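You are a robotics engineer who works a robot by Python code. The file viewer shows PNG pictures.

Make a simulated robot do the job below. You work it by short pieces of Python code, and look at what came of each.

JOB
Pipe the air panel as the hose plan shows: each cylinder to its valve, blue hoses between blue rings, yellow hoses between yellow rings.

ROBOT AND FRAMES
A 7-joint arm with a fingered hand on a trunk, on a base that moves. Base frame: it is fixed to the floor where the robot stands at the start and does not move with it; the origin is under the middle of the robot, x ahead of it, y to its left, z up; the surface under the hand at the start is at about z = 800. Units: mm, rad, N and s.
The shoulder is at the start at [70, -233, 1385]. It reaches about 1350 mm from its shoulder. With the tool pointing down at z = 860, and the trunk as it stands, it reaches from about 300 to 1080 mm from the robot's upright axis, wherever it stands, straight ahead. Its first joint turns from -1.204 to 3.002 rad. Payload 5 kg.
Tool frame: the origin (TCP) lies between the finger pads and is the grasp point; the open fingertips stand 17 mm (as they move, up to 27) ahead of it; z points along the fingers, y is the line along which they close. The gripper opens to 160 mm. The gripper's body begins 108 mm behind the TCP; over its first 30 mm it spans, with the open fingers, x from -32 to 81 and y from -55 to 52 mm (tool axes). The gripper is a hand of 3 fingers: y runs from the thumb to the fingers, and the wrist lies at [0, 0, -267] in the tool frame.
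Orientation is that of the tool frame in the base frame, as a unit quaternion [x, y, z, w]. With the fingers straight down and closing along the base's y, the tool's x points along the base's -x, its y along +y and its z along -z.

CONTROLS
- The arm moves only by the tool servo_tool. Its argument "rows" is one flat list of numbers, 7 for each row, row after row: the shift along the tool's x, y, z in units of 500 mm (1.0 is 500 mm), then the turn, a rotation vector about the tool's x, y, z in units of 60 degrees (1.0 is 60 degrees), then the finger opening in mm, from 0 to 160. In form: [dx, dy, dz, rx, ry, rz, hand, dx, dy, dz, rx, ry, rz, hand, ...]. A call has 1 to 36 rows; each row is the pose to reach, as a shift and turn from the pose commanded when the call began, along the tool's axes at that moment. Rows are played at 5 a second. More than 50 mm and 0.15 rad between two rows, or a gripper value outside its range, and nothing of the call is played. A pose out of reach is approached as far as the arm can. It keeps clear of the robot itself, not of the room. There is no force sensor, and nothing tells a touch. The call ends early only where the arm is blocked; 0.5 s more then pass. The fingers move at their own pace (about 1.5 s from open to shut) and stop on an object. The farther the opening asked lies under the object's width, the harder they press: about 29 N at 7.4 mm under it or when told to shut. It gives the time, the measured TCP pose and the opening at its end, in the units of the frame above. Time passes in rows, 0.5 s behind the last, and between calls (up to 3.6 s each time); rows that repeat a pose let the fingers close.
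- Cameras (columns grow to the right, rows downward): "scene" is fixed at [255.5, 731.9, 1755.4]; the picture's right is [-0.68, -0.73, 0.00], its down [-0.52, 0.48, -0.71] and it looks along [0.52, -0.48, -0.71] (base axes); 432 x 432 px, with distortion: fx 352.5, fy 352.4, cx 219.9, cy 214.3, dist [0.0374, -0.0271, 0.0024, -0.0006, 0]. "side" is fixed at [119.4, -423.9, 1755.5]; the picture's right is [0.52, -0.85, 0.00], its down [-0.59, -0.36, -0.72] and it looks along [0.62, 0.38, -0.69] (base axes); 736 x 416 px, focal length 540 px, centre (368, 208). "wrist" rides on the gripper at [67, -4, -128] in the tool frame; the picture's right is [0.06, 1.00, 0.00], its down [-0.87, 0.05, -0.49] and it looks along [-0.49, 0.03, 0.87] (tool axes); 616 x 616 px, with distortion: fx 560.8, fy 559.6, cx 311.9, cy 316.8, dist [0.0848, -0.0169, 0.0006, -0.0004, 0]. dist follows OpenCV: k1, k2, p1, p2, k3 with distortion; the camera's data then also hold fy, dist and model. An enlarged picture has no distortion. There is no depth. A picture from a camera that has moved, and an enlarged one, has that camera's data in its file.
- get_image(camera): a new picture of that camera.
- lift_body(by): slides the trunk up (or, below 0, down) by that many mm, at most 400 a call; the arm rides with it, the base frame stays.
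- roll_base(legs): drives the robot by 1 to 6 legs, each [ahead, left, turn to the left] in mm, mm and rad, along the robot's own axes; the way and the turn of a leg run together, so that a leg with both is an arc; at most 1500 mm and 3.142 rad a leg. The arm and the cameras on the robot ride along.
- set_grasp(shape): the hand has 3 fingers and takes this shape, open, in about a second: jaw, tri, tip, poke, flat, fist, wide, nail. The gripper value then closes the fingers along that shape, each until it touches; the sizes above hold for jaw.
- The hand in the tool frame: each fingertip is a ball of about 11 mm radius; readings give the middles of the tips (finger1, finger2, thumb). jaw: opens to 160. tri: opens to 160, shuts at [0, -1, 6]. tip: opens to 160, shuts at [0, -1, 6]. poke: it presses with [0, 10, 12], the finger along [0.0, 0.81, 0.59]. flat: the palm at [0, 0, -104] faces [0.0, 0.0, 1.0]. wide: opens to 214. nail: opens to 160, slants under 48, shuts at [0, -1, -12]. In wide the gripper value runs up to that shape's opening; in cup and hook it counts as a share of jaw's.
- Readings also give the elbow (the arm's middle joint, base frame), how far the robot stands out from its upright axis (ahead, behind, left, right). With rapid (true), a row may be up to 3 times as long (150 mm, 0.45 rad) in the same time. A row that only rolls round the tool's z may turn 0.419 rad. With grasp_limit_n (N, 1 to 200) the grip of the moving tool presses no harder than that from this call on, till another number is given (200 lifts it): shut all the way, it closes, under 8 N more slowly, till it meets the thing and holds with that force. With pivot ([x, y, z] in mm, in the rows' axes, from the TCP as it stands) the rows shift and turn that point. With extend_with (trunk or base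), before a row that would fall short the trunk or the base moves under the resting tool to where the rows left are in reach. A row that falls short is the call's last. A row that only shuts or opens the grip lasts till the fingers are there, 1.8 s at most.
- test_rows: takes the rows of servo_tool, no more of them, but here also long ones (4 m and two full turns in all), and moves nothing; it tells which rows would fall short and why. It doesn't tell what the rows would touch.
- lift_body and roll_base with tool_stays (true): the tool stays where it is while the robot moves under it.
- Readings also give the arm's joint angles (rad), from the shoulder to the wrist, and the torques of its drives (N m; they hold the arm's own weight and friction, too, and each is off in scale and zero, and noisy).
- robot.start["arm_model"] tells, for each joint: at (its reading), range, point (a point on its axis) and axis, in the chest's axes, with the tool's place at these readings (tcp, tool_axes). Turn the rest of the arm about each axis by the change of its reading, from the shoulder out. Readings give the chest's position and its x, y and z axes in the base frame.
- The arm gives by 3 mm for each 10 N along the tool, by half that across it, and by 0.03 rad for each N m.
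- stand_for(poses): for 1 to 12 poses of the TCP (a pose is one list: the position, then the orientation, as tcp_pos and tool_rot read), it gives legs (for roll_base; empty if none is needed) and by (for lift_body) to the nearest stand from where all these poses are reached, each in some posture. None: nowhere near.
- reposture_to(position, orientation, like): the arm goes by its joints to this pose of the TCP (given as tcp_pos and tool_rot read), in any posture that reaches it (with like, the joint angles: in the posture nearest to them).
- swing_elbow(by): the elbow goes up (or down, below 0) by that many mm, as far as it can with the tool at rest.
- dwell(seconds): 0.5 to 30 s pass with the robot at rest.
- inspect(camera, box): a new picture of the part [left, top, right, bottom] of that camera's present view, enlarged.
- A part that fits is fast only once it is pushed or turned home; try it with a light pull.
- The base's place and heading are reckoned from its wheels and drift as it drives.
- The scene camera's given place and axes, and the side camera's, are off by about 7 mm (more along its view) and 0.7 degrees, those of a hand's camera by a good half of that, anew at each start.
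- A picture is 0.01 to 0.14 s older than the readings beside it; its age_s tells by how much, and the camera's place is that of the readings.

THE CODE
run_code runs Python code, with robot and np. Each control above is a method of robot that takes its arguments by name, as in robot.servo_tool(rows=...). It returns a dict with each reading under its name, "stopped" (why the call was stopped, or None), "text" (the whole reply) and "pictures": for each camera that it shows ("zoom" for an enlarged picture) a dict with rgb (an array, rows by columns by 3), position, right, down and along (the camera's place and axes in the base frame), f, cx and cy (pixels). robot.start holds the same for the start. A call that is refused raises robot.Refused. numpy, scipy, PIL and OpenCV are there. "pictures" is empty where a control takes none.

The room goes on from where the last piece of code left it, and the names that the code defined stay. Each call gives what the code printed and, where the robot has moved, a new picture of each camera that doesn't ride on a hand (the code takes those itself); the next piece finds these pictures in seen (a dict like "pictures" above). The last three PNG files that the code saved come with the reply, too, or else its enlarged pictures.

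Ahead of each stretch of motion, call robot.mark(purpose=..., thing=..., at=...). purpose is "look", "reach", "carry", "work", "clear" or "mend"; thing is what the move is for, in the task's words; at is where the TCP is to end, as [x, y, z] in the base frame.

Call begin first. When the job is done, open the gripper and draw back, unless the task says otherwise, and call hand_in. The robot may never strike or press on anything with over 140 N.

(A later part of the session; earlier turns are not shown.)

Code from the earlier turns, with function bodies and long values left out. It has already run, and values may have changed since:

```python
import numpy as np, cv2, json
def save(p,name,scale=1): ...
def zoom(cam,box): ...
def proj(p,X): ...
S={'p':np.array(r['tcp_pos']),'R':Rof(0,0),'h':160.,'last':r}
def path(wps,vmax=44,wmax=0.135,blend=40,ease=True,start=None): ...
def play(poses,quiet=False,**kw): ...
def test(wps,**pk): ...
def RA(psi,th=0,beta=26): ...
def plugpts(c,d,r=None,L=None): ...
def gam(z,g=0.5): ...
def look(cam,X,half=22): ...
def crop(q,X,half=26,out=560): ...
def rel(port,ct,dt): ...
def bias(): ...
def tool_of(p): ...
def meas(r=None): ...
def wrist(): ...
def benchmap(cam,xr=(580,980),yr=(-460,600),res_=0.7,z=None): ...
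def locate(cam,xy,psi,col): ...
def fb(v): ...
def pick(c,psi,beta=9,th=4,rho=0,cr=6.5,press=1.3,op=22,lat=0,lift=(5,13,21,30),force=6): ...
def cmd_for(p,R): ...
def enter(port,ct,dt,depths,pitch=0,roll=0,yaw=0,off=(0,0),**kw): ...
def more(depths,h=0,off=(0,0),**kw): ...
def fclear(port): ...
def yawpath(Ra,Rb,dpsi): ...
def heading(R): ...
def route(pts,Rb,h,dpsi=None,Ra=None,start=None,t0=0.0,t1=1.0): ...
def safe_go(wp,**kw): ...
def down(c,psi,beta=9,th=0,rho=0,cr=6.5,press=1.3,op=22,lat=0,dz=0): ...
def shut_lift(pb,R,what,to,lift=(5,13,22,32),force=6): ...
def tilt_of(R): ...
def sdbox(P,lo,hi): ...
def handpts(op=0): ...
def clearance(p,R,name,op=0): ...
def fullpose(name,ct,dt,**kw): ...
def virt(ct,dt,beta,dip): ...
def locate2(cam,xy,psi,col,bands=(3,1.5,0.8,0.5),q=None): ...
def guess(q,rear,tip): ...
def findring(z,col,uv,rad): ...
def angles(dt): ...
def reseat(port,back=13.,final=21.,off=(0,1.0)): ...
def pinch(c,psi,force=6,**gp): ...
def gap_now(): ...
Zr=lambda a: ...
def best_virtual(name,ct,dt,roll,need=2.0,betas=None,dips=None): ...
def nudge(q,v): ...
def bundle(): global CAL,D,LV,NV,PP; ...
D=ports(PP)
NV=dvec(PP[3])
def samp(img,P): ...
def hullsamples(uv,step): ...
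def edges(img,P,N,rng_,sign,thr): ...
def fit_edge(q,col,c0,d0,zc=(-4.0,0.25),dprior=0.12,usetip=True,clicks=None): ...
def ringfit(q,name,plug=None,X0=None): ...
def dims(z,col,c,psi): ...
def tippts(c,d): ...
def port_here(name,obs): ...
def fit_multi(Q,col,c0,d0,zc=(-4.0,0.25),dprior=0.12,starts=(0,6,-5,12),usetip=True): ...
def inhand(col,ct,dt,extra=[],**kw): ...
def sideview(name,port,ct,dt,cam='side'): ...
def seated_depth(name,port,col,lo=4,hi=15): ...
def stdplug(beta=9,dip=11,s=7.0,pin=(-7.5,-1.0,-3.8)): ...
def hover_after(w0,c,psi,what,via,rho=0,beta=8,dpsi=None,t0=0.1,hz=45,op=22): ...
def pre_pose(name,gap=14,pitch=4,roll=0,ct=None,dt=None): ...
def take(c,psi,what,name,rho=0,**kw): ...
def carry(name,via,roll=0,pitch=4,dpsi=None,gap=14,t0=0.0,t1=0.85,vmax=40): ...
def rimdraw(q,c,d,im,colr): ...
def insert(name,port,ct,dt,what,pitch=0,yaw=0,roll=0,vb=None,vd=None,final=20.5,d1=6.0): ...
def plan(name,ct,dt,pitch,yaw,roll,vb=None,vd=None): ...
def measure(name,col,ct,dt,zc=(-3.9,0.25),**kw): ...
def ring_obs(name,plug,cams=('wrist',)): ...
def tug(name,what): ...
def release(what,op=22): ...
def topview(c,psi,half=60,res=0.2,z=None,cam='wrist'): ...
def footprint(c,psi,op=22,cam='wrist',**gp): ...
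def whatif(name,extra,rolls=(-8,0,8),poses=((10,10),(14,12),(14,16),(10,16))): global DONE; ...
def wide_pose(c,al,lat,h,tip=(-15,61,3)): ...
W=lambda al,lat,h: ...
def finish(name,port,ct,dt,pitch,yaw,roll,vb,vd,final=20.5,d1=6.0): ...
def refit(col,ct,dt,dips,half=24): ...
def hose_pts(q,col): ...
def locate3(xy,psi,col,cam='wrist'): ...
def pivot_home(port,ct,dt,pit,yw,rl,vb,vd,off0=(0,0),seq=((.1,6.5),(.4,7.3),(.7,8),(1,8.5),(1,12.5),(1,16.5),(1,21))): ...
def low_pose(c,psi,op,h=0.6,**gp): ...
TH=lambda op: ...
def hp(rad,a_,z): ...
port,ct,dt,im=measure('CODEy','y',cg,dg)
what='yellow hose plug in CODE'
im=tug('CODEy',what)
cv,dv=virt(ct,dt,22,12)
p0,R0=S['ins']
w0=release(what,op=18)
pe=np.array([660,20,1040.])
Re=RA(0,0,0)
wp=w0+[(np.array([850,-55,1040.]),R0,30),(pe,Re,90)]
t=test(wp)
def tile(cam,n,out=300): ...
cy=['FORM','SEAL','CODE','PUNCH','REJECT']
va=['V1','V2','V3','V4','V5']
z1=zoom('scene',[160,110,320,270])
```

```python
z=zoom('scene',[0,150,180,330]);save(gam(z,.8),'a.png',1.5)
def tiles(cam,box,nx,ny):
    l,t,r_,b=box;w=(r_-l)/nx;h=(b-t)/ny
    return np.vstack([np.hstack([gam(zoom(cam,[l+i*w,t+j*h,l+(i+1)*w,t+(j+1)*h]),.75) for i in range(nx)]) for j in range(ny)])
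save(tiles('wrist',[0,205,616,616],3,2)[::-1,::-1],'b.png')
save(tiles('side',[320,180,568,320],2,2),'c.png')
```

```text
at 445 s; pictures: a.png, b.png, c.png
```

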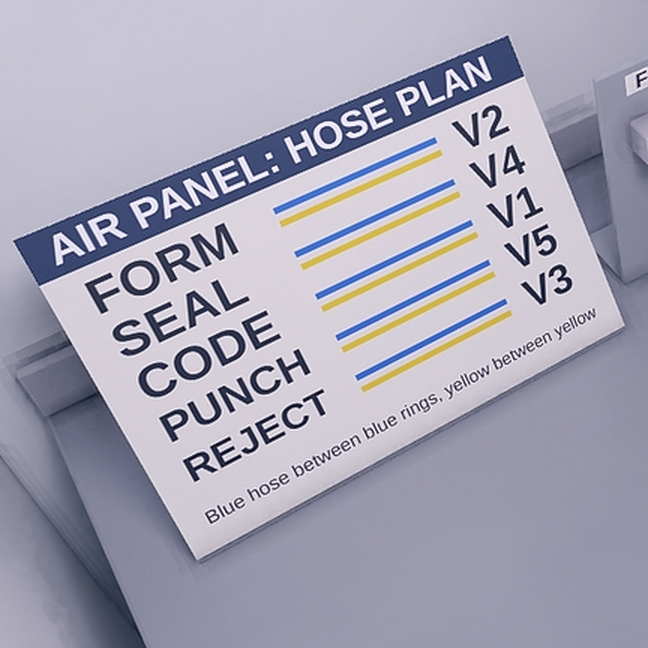

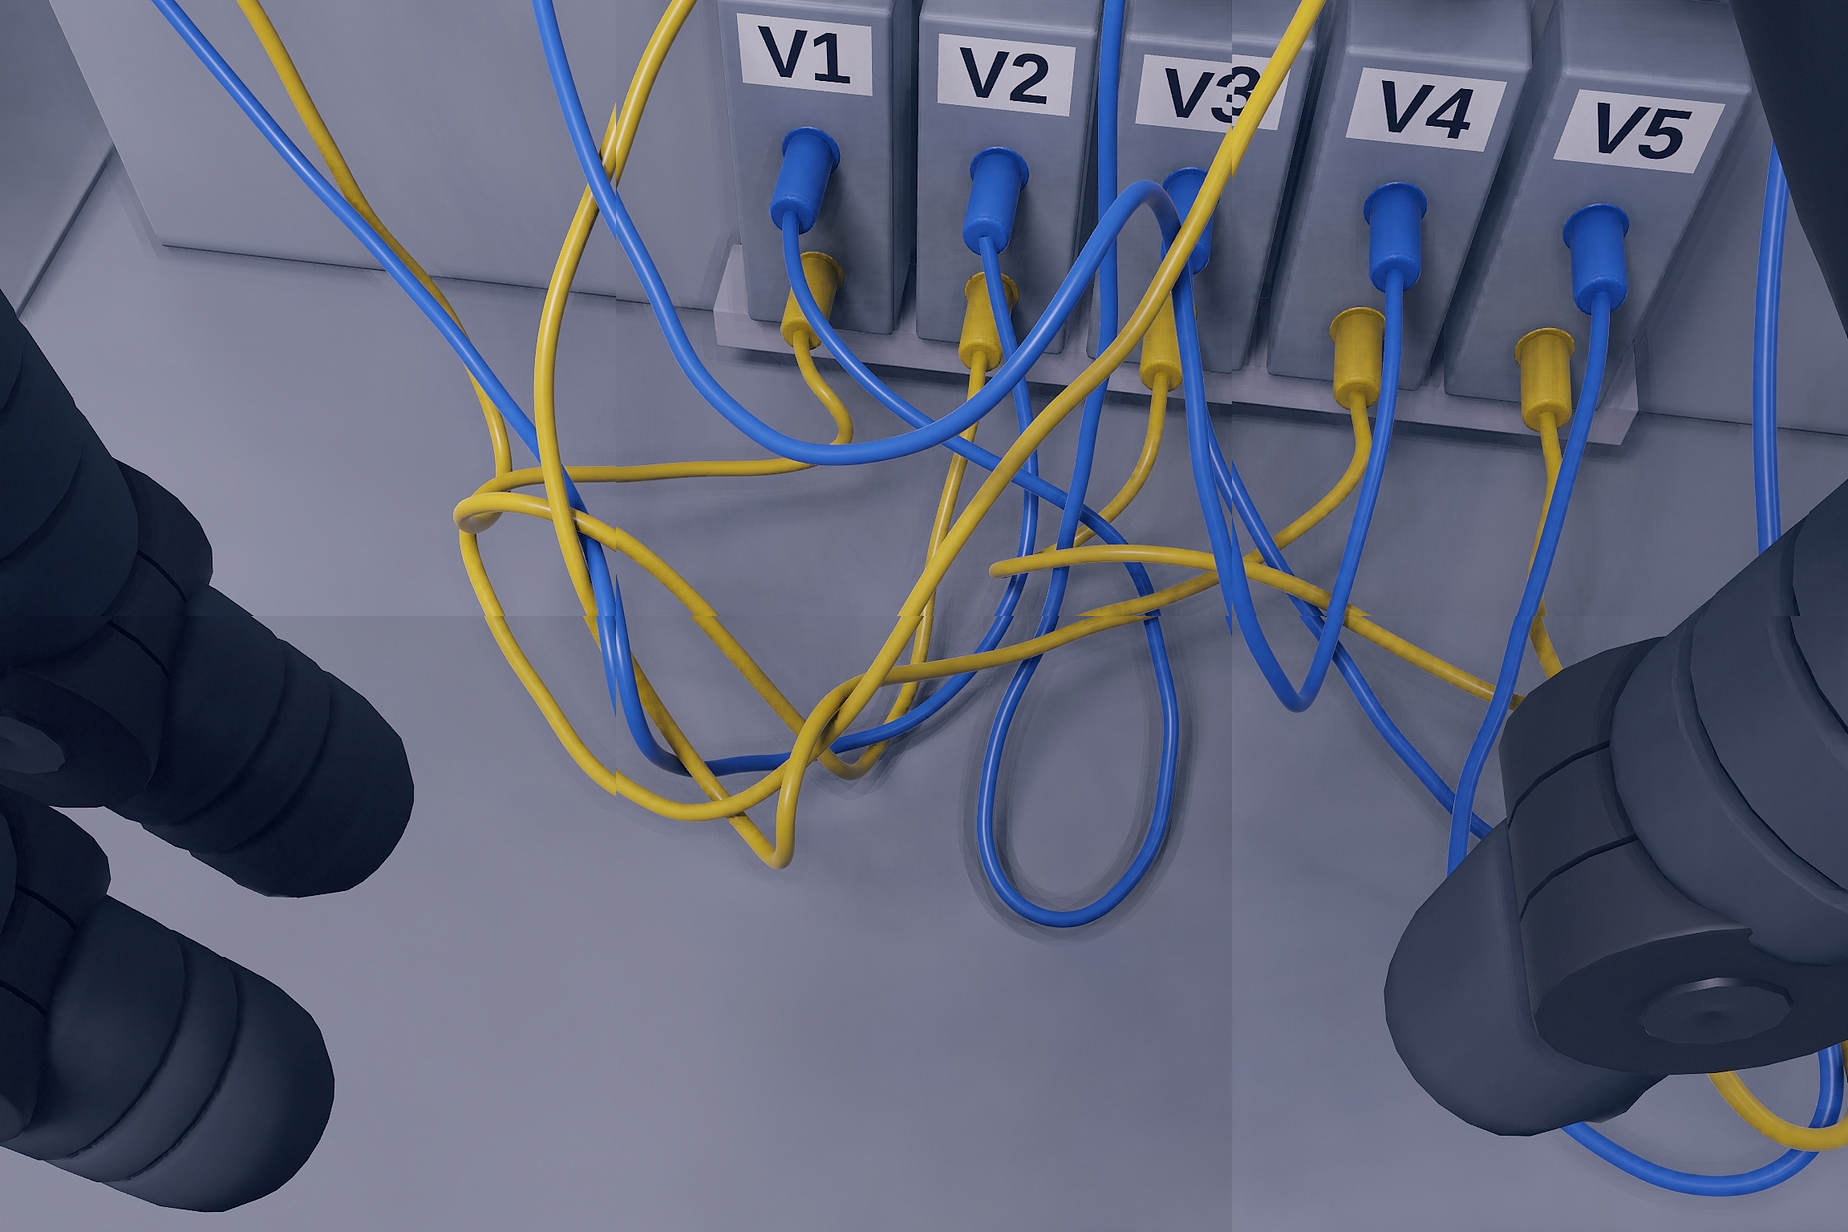

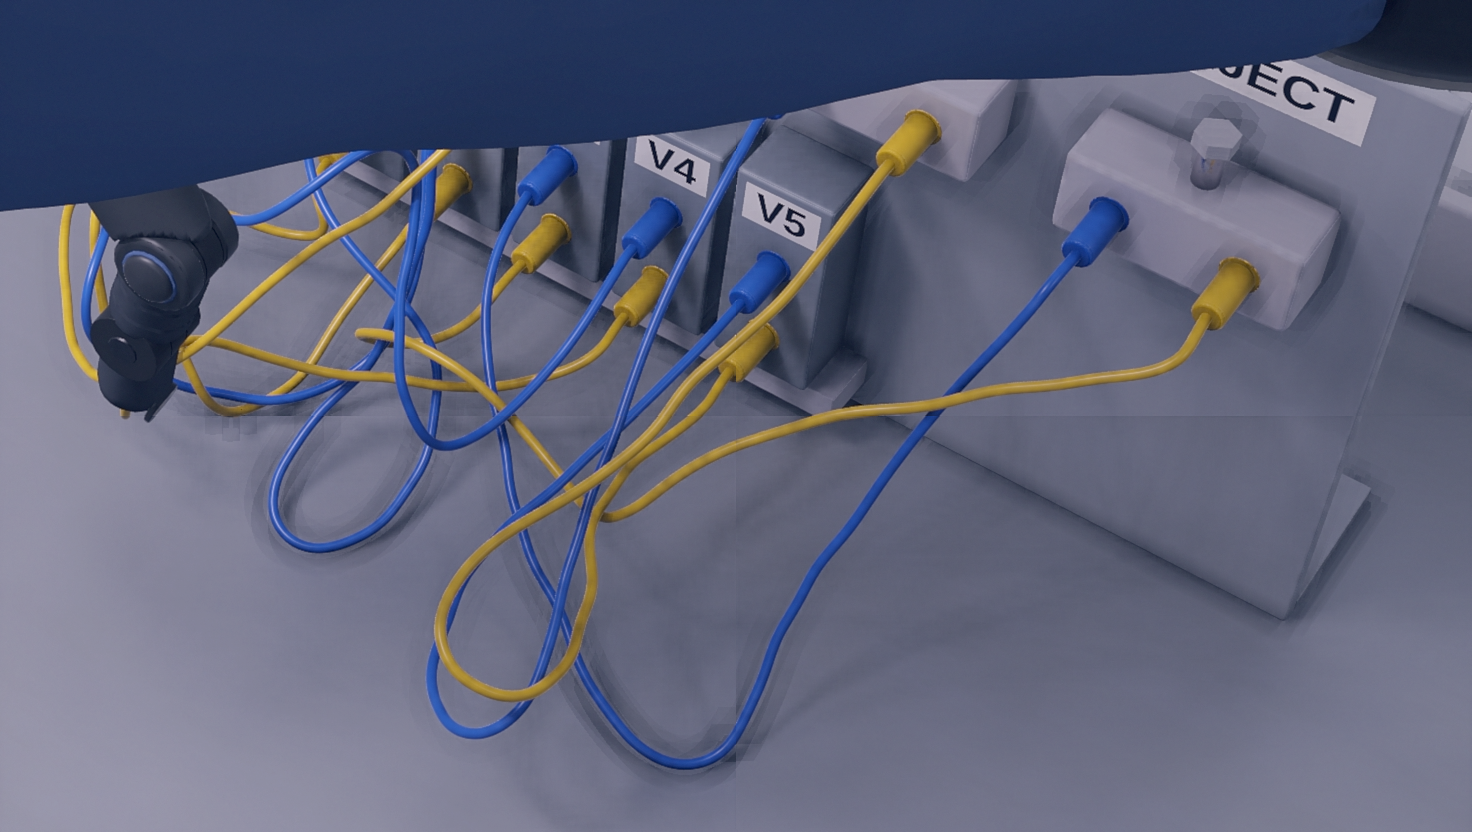

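```python
a=gam(zoom('wrist',[405,400,495,490]),.7)[::-1,::-1]
b=gam(zoom('scene',[215,195,265,245]),.7)
save(np.hstack([cv2.resize(a,(800,800),interpolation=cv2.INTER_CUBIC),cv2.resize(b,(800,800),interpolation=cv2.INTER_CUBIC)]),'a.png')
```

```text
at 445 s; pictures: a.png
```

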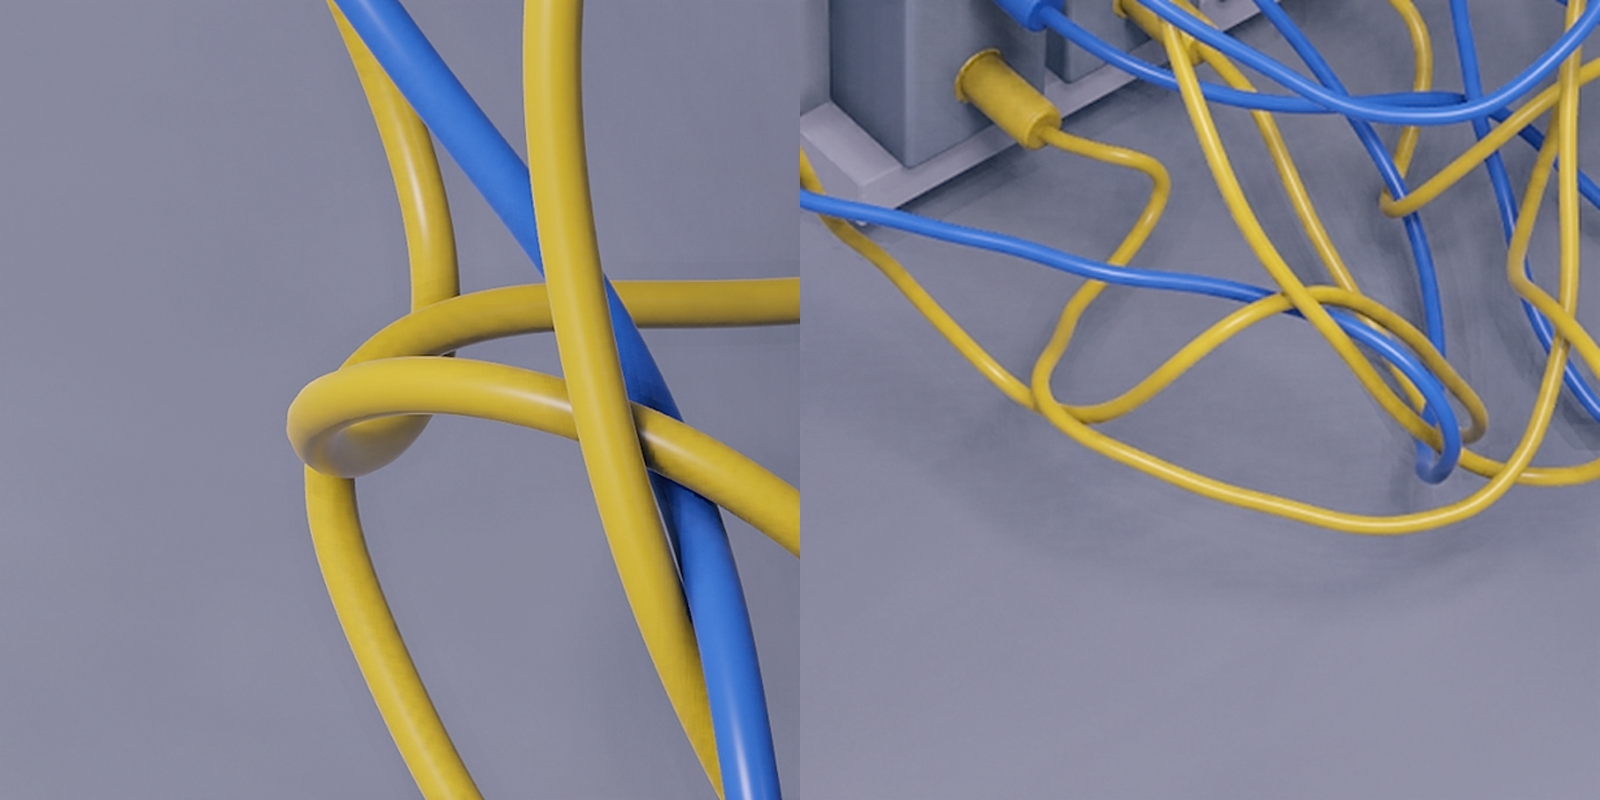

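Request:
hand_in()

```text
Handed in.
```

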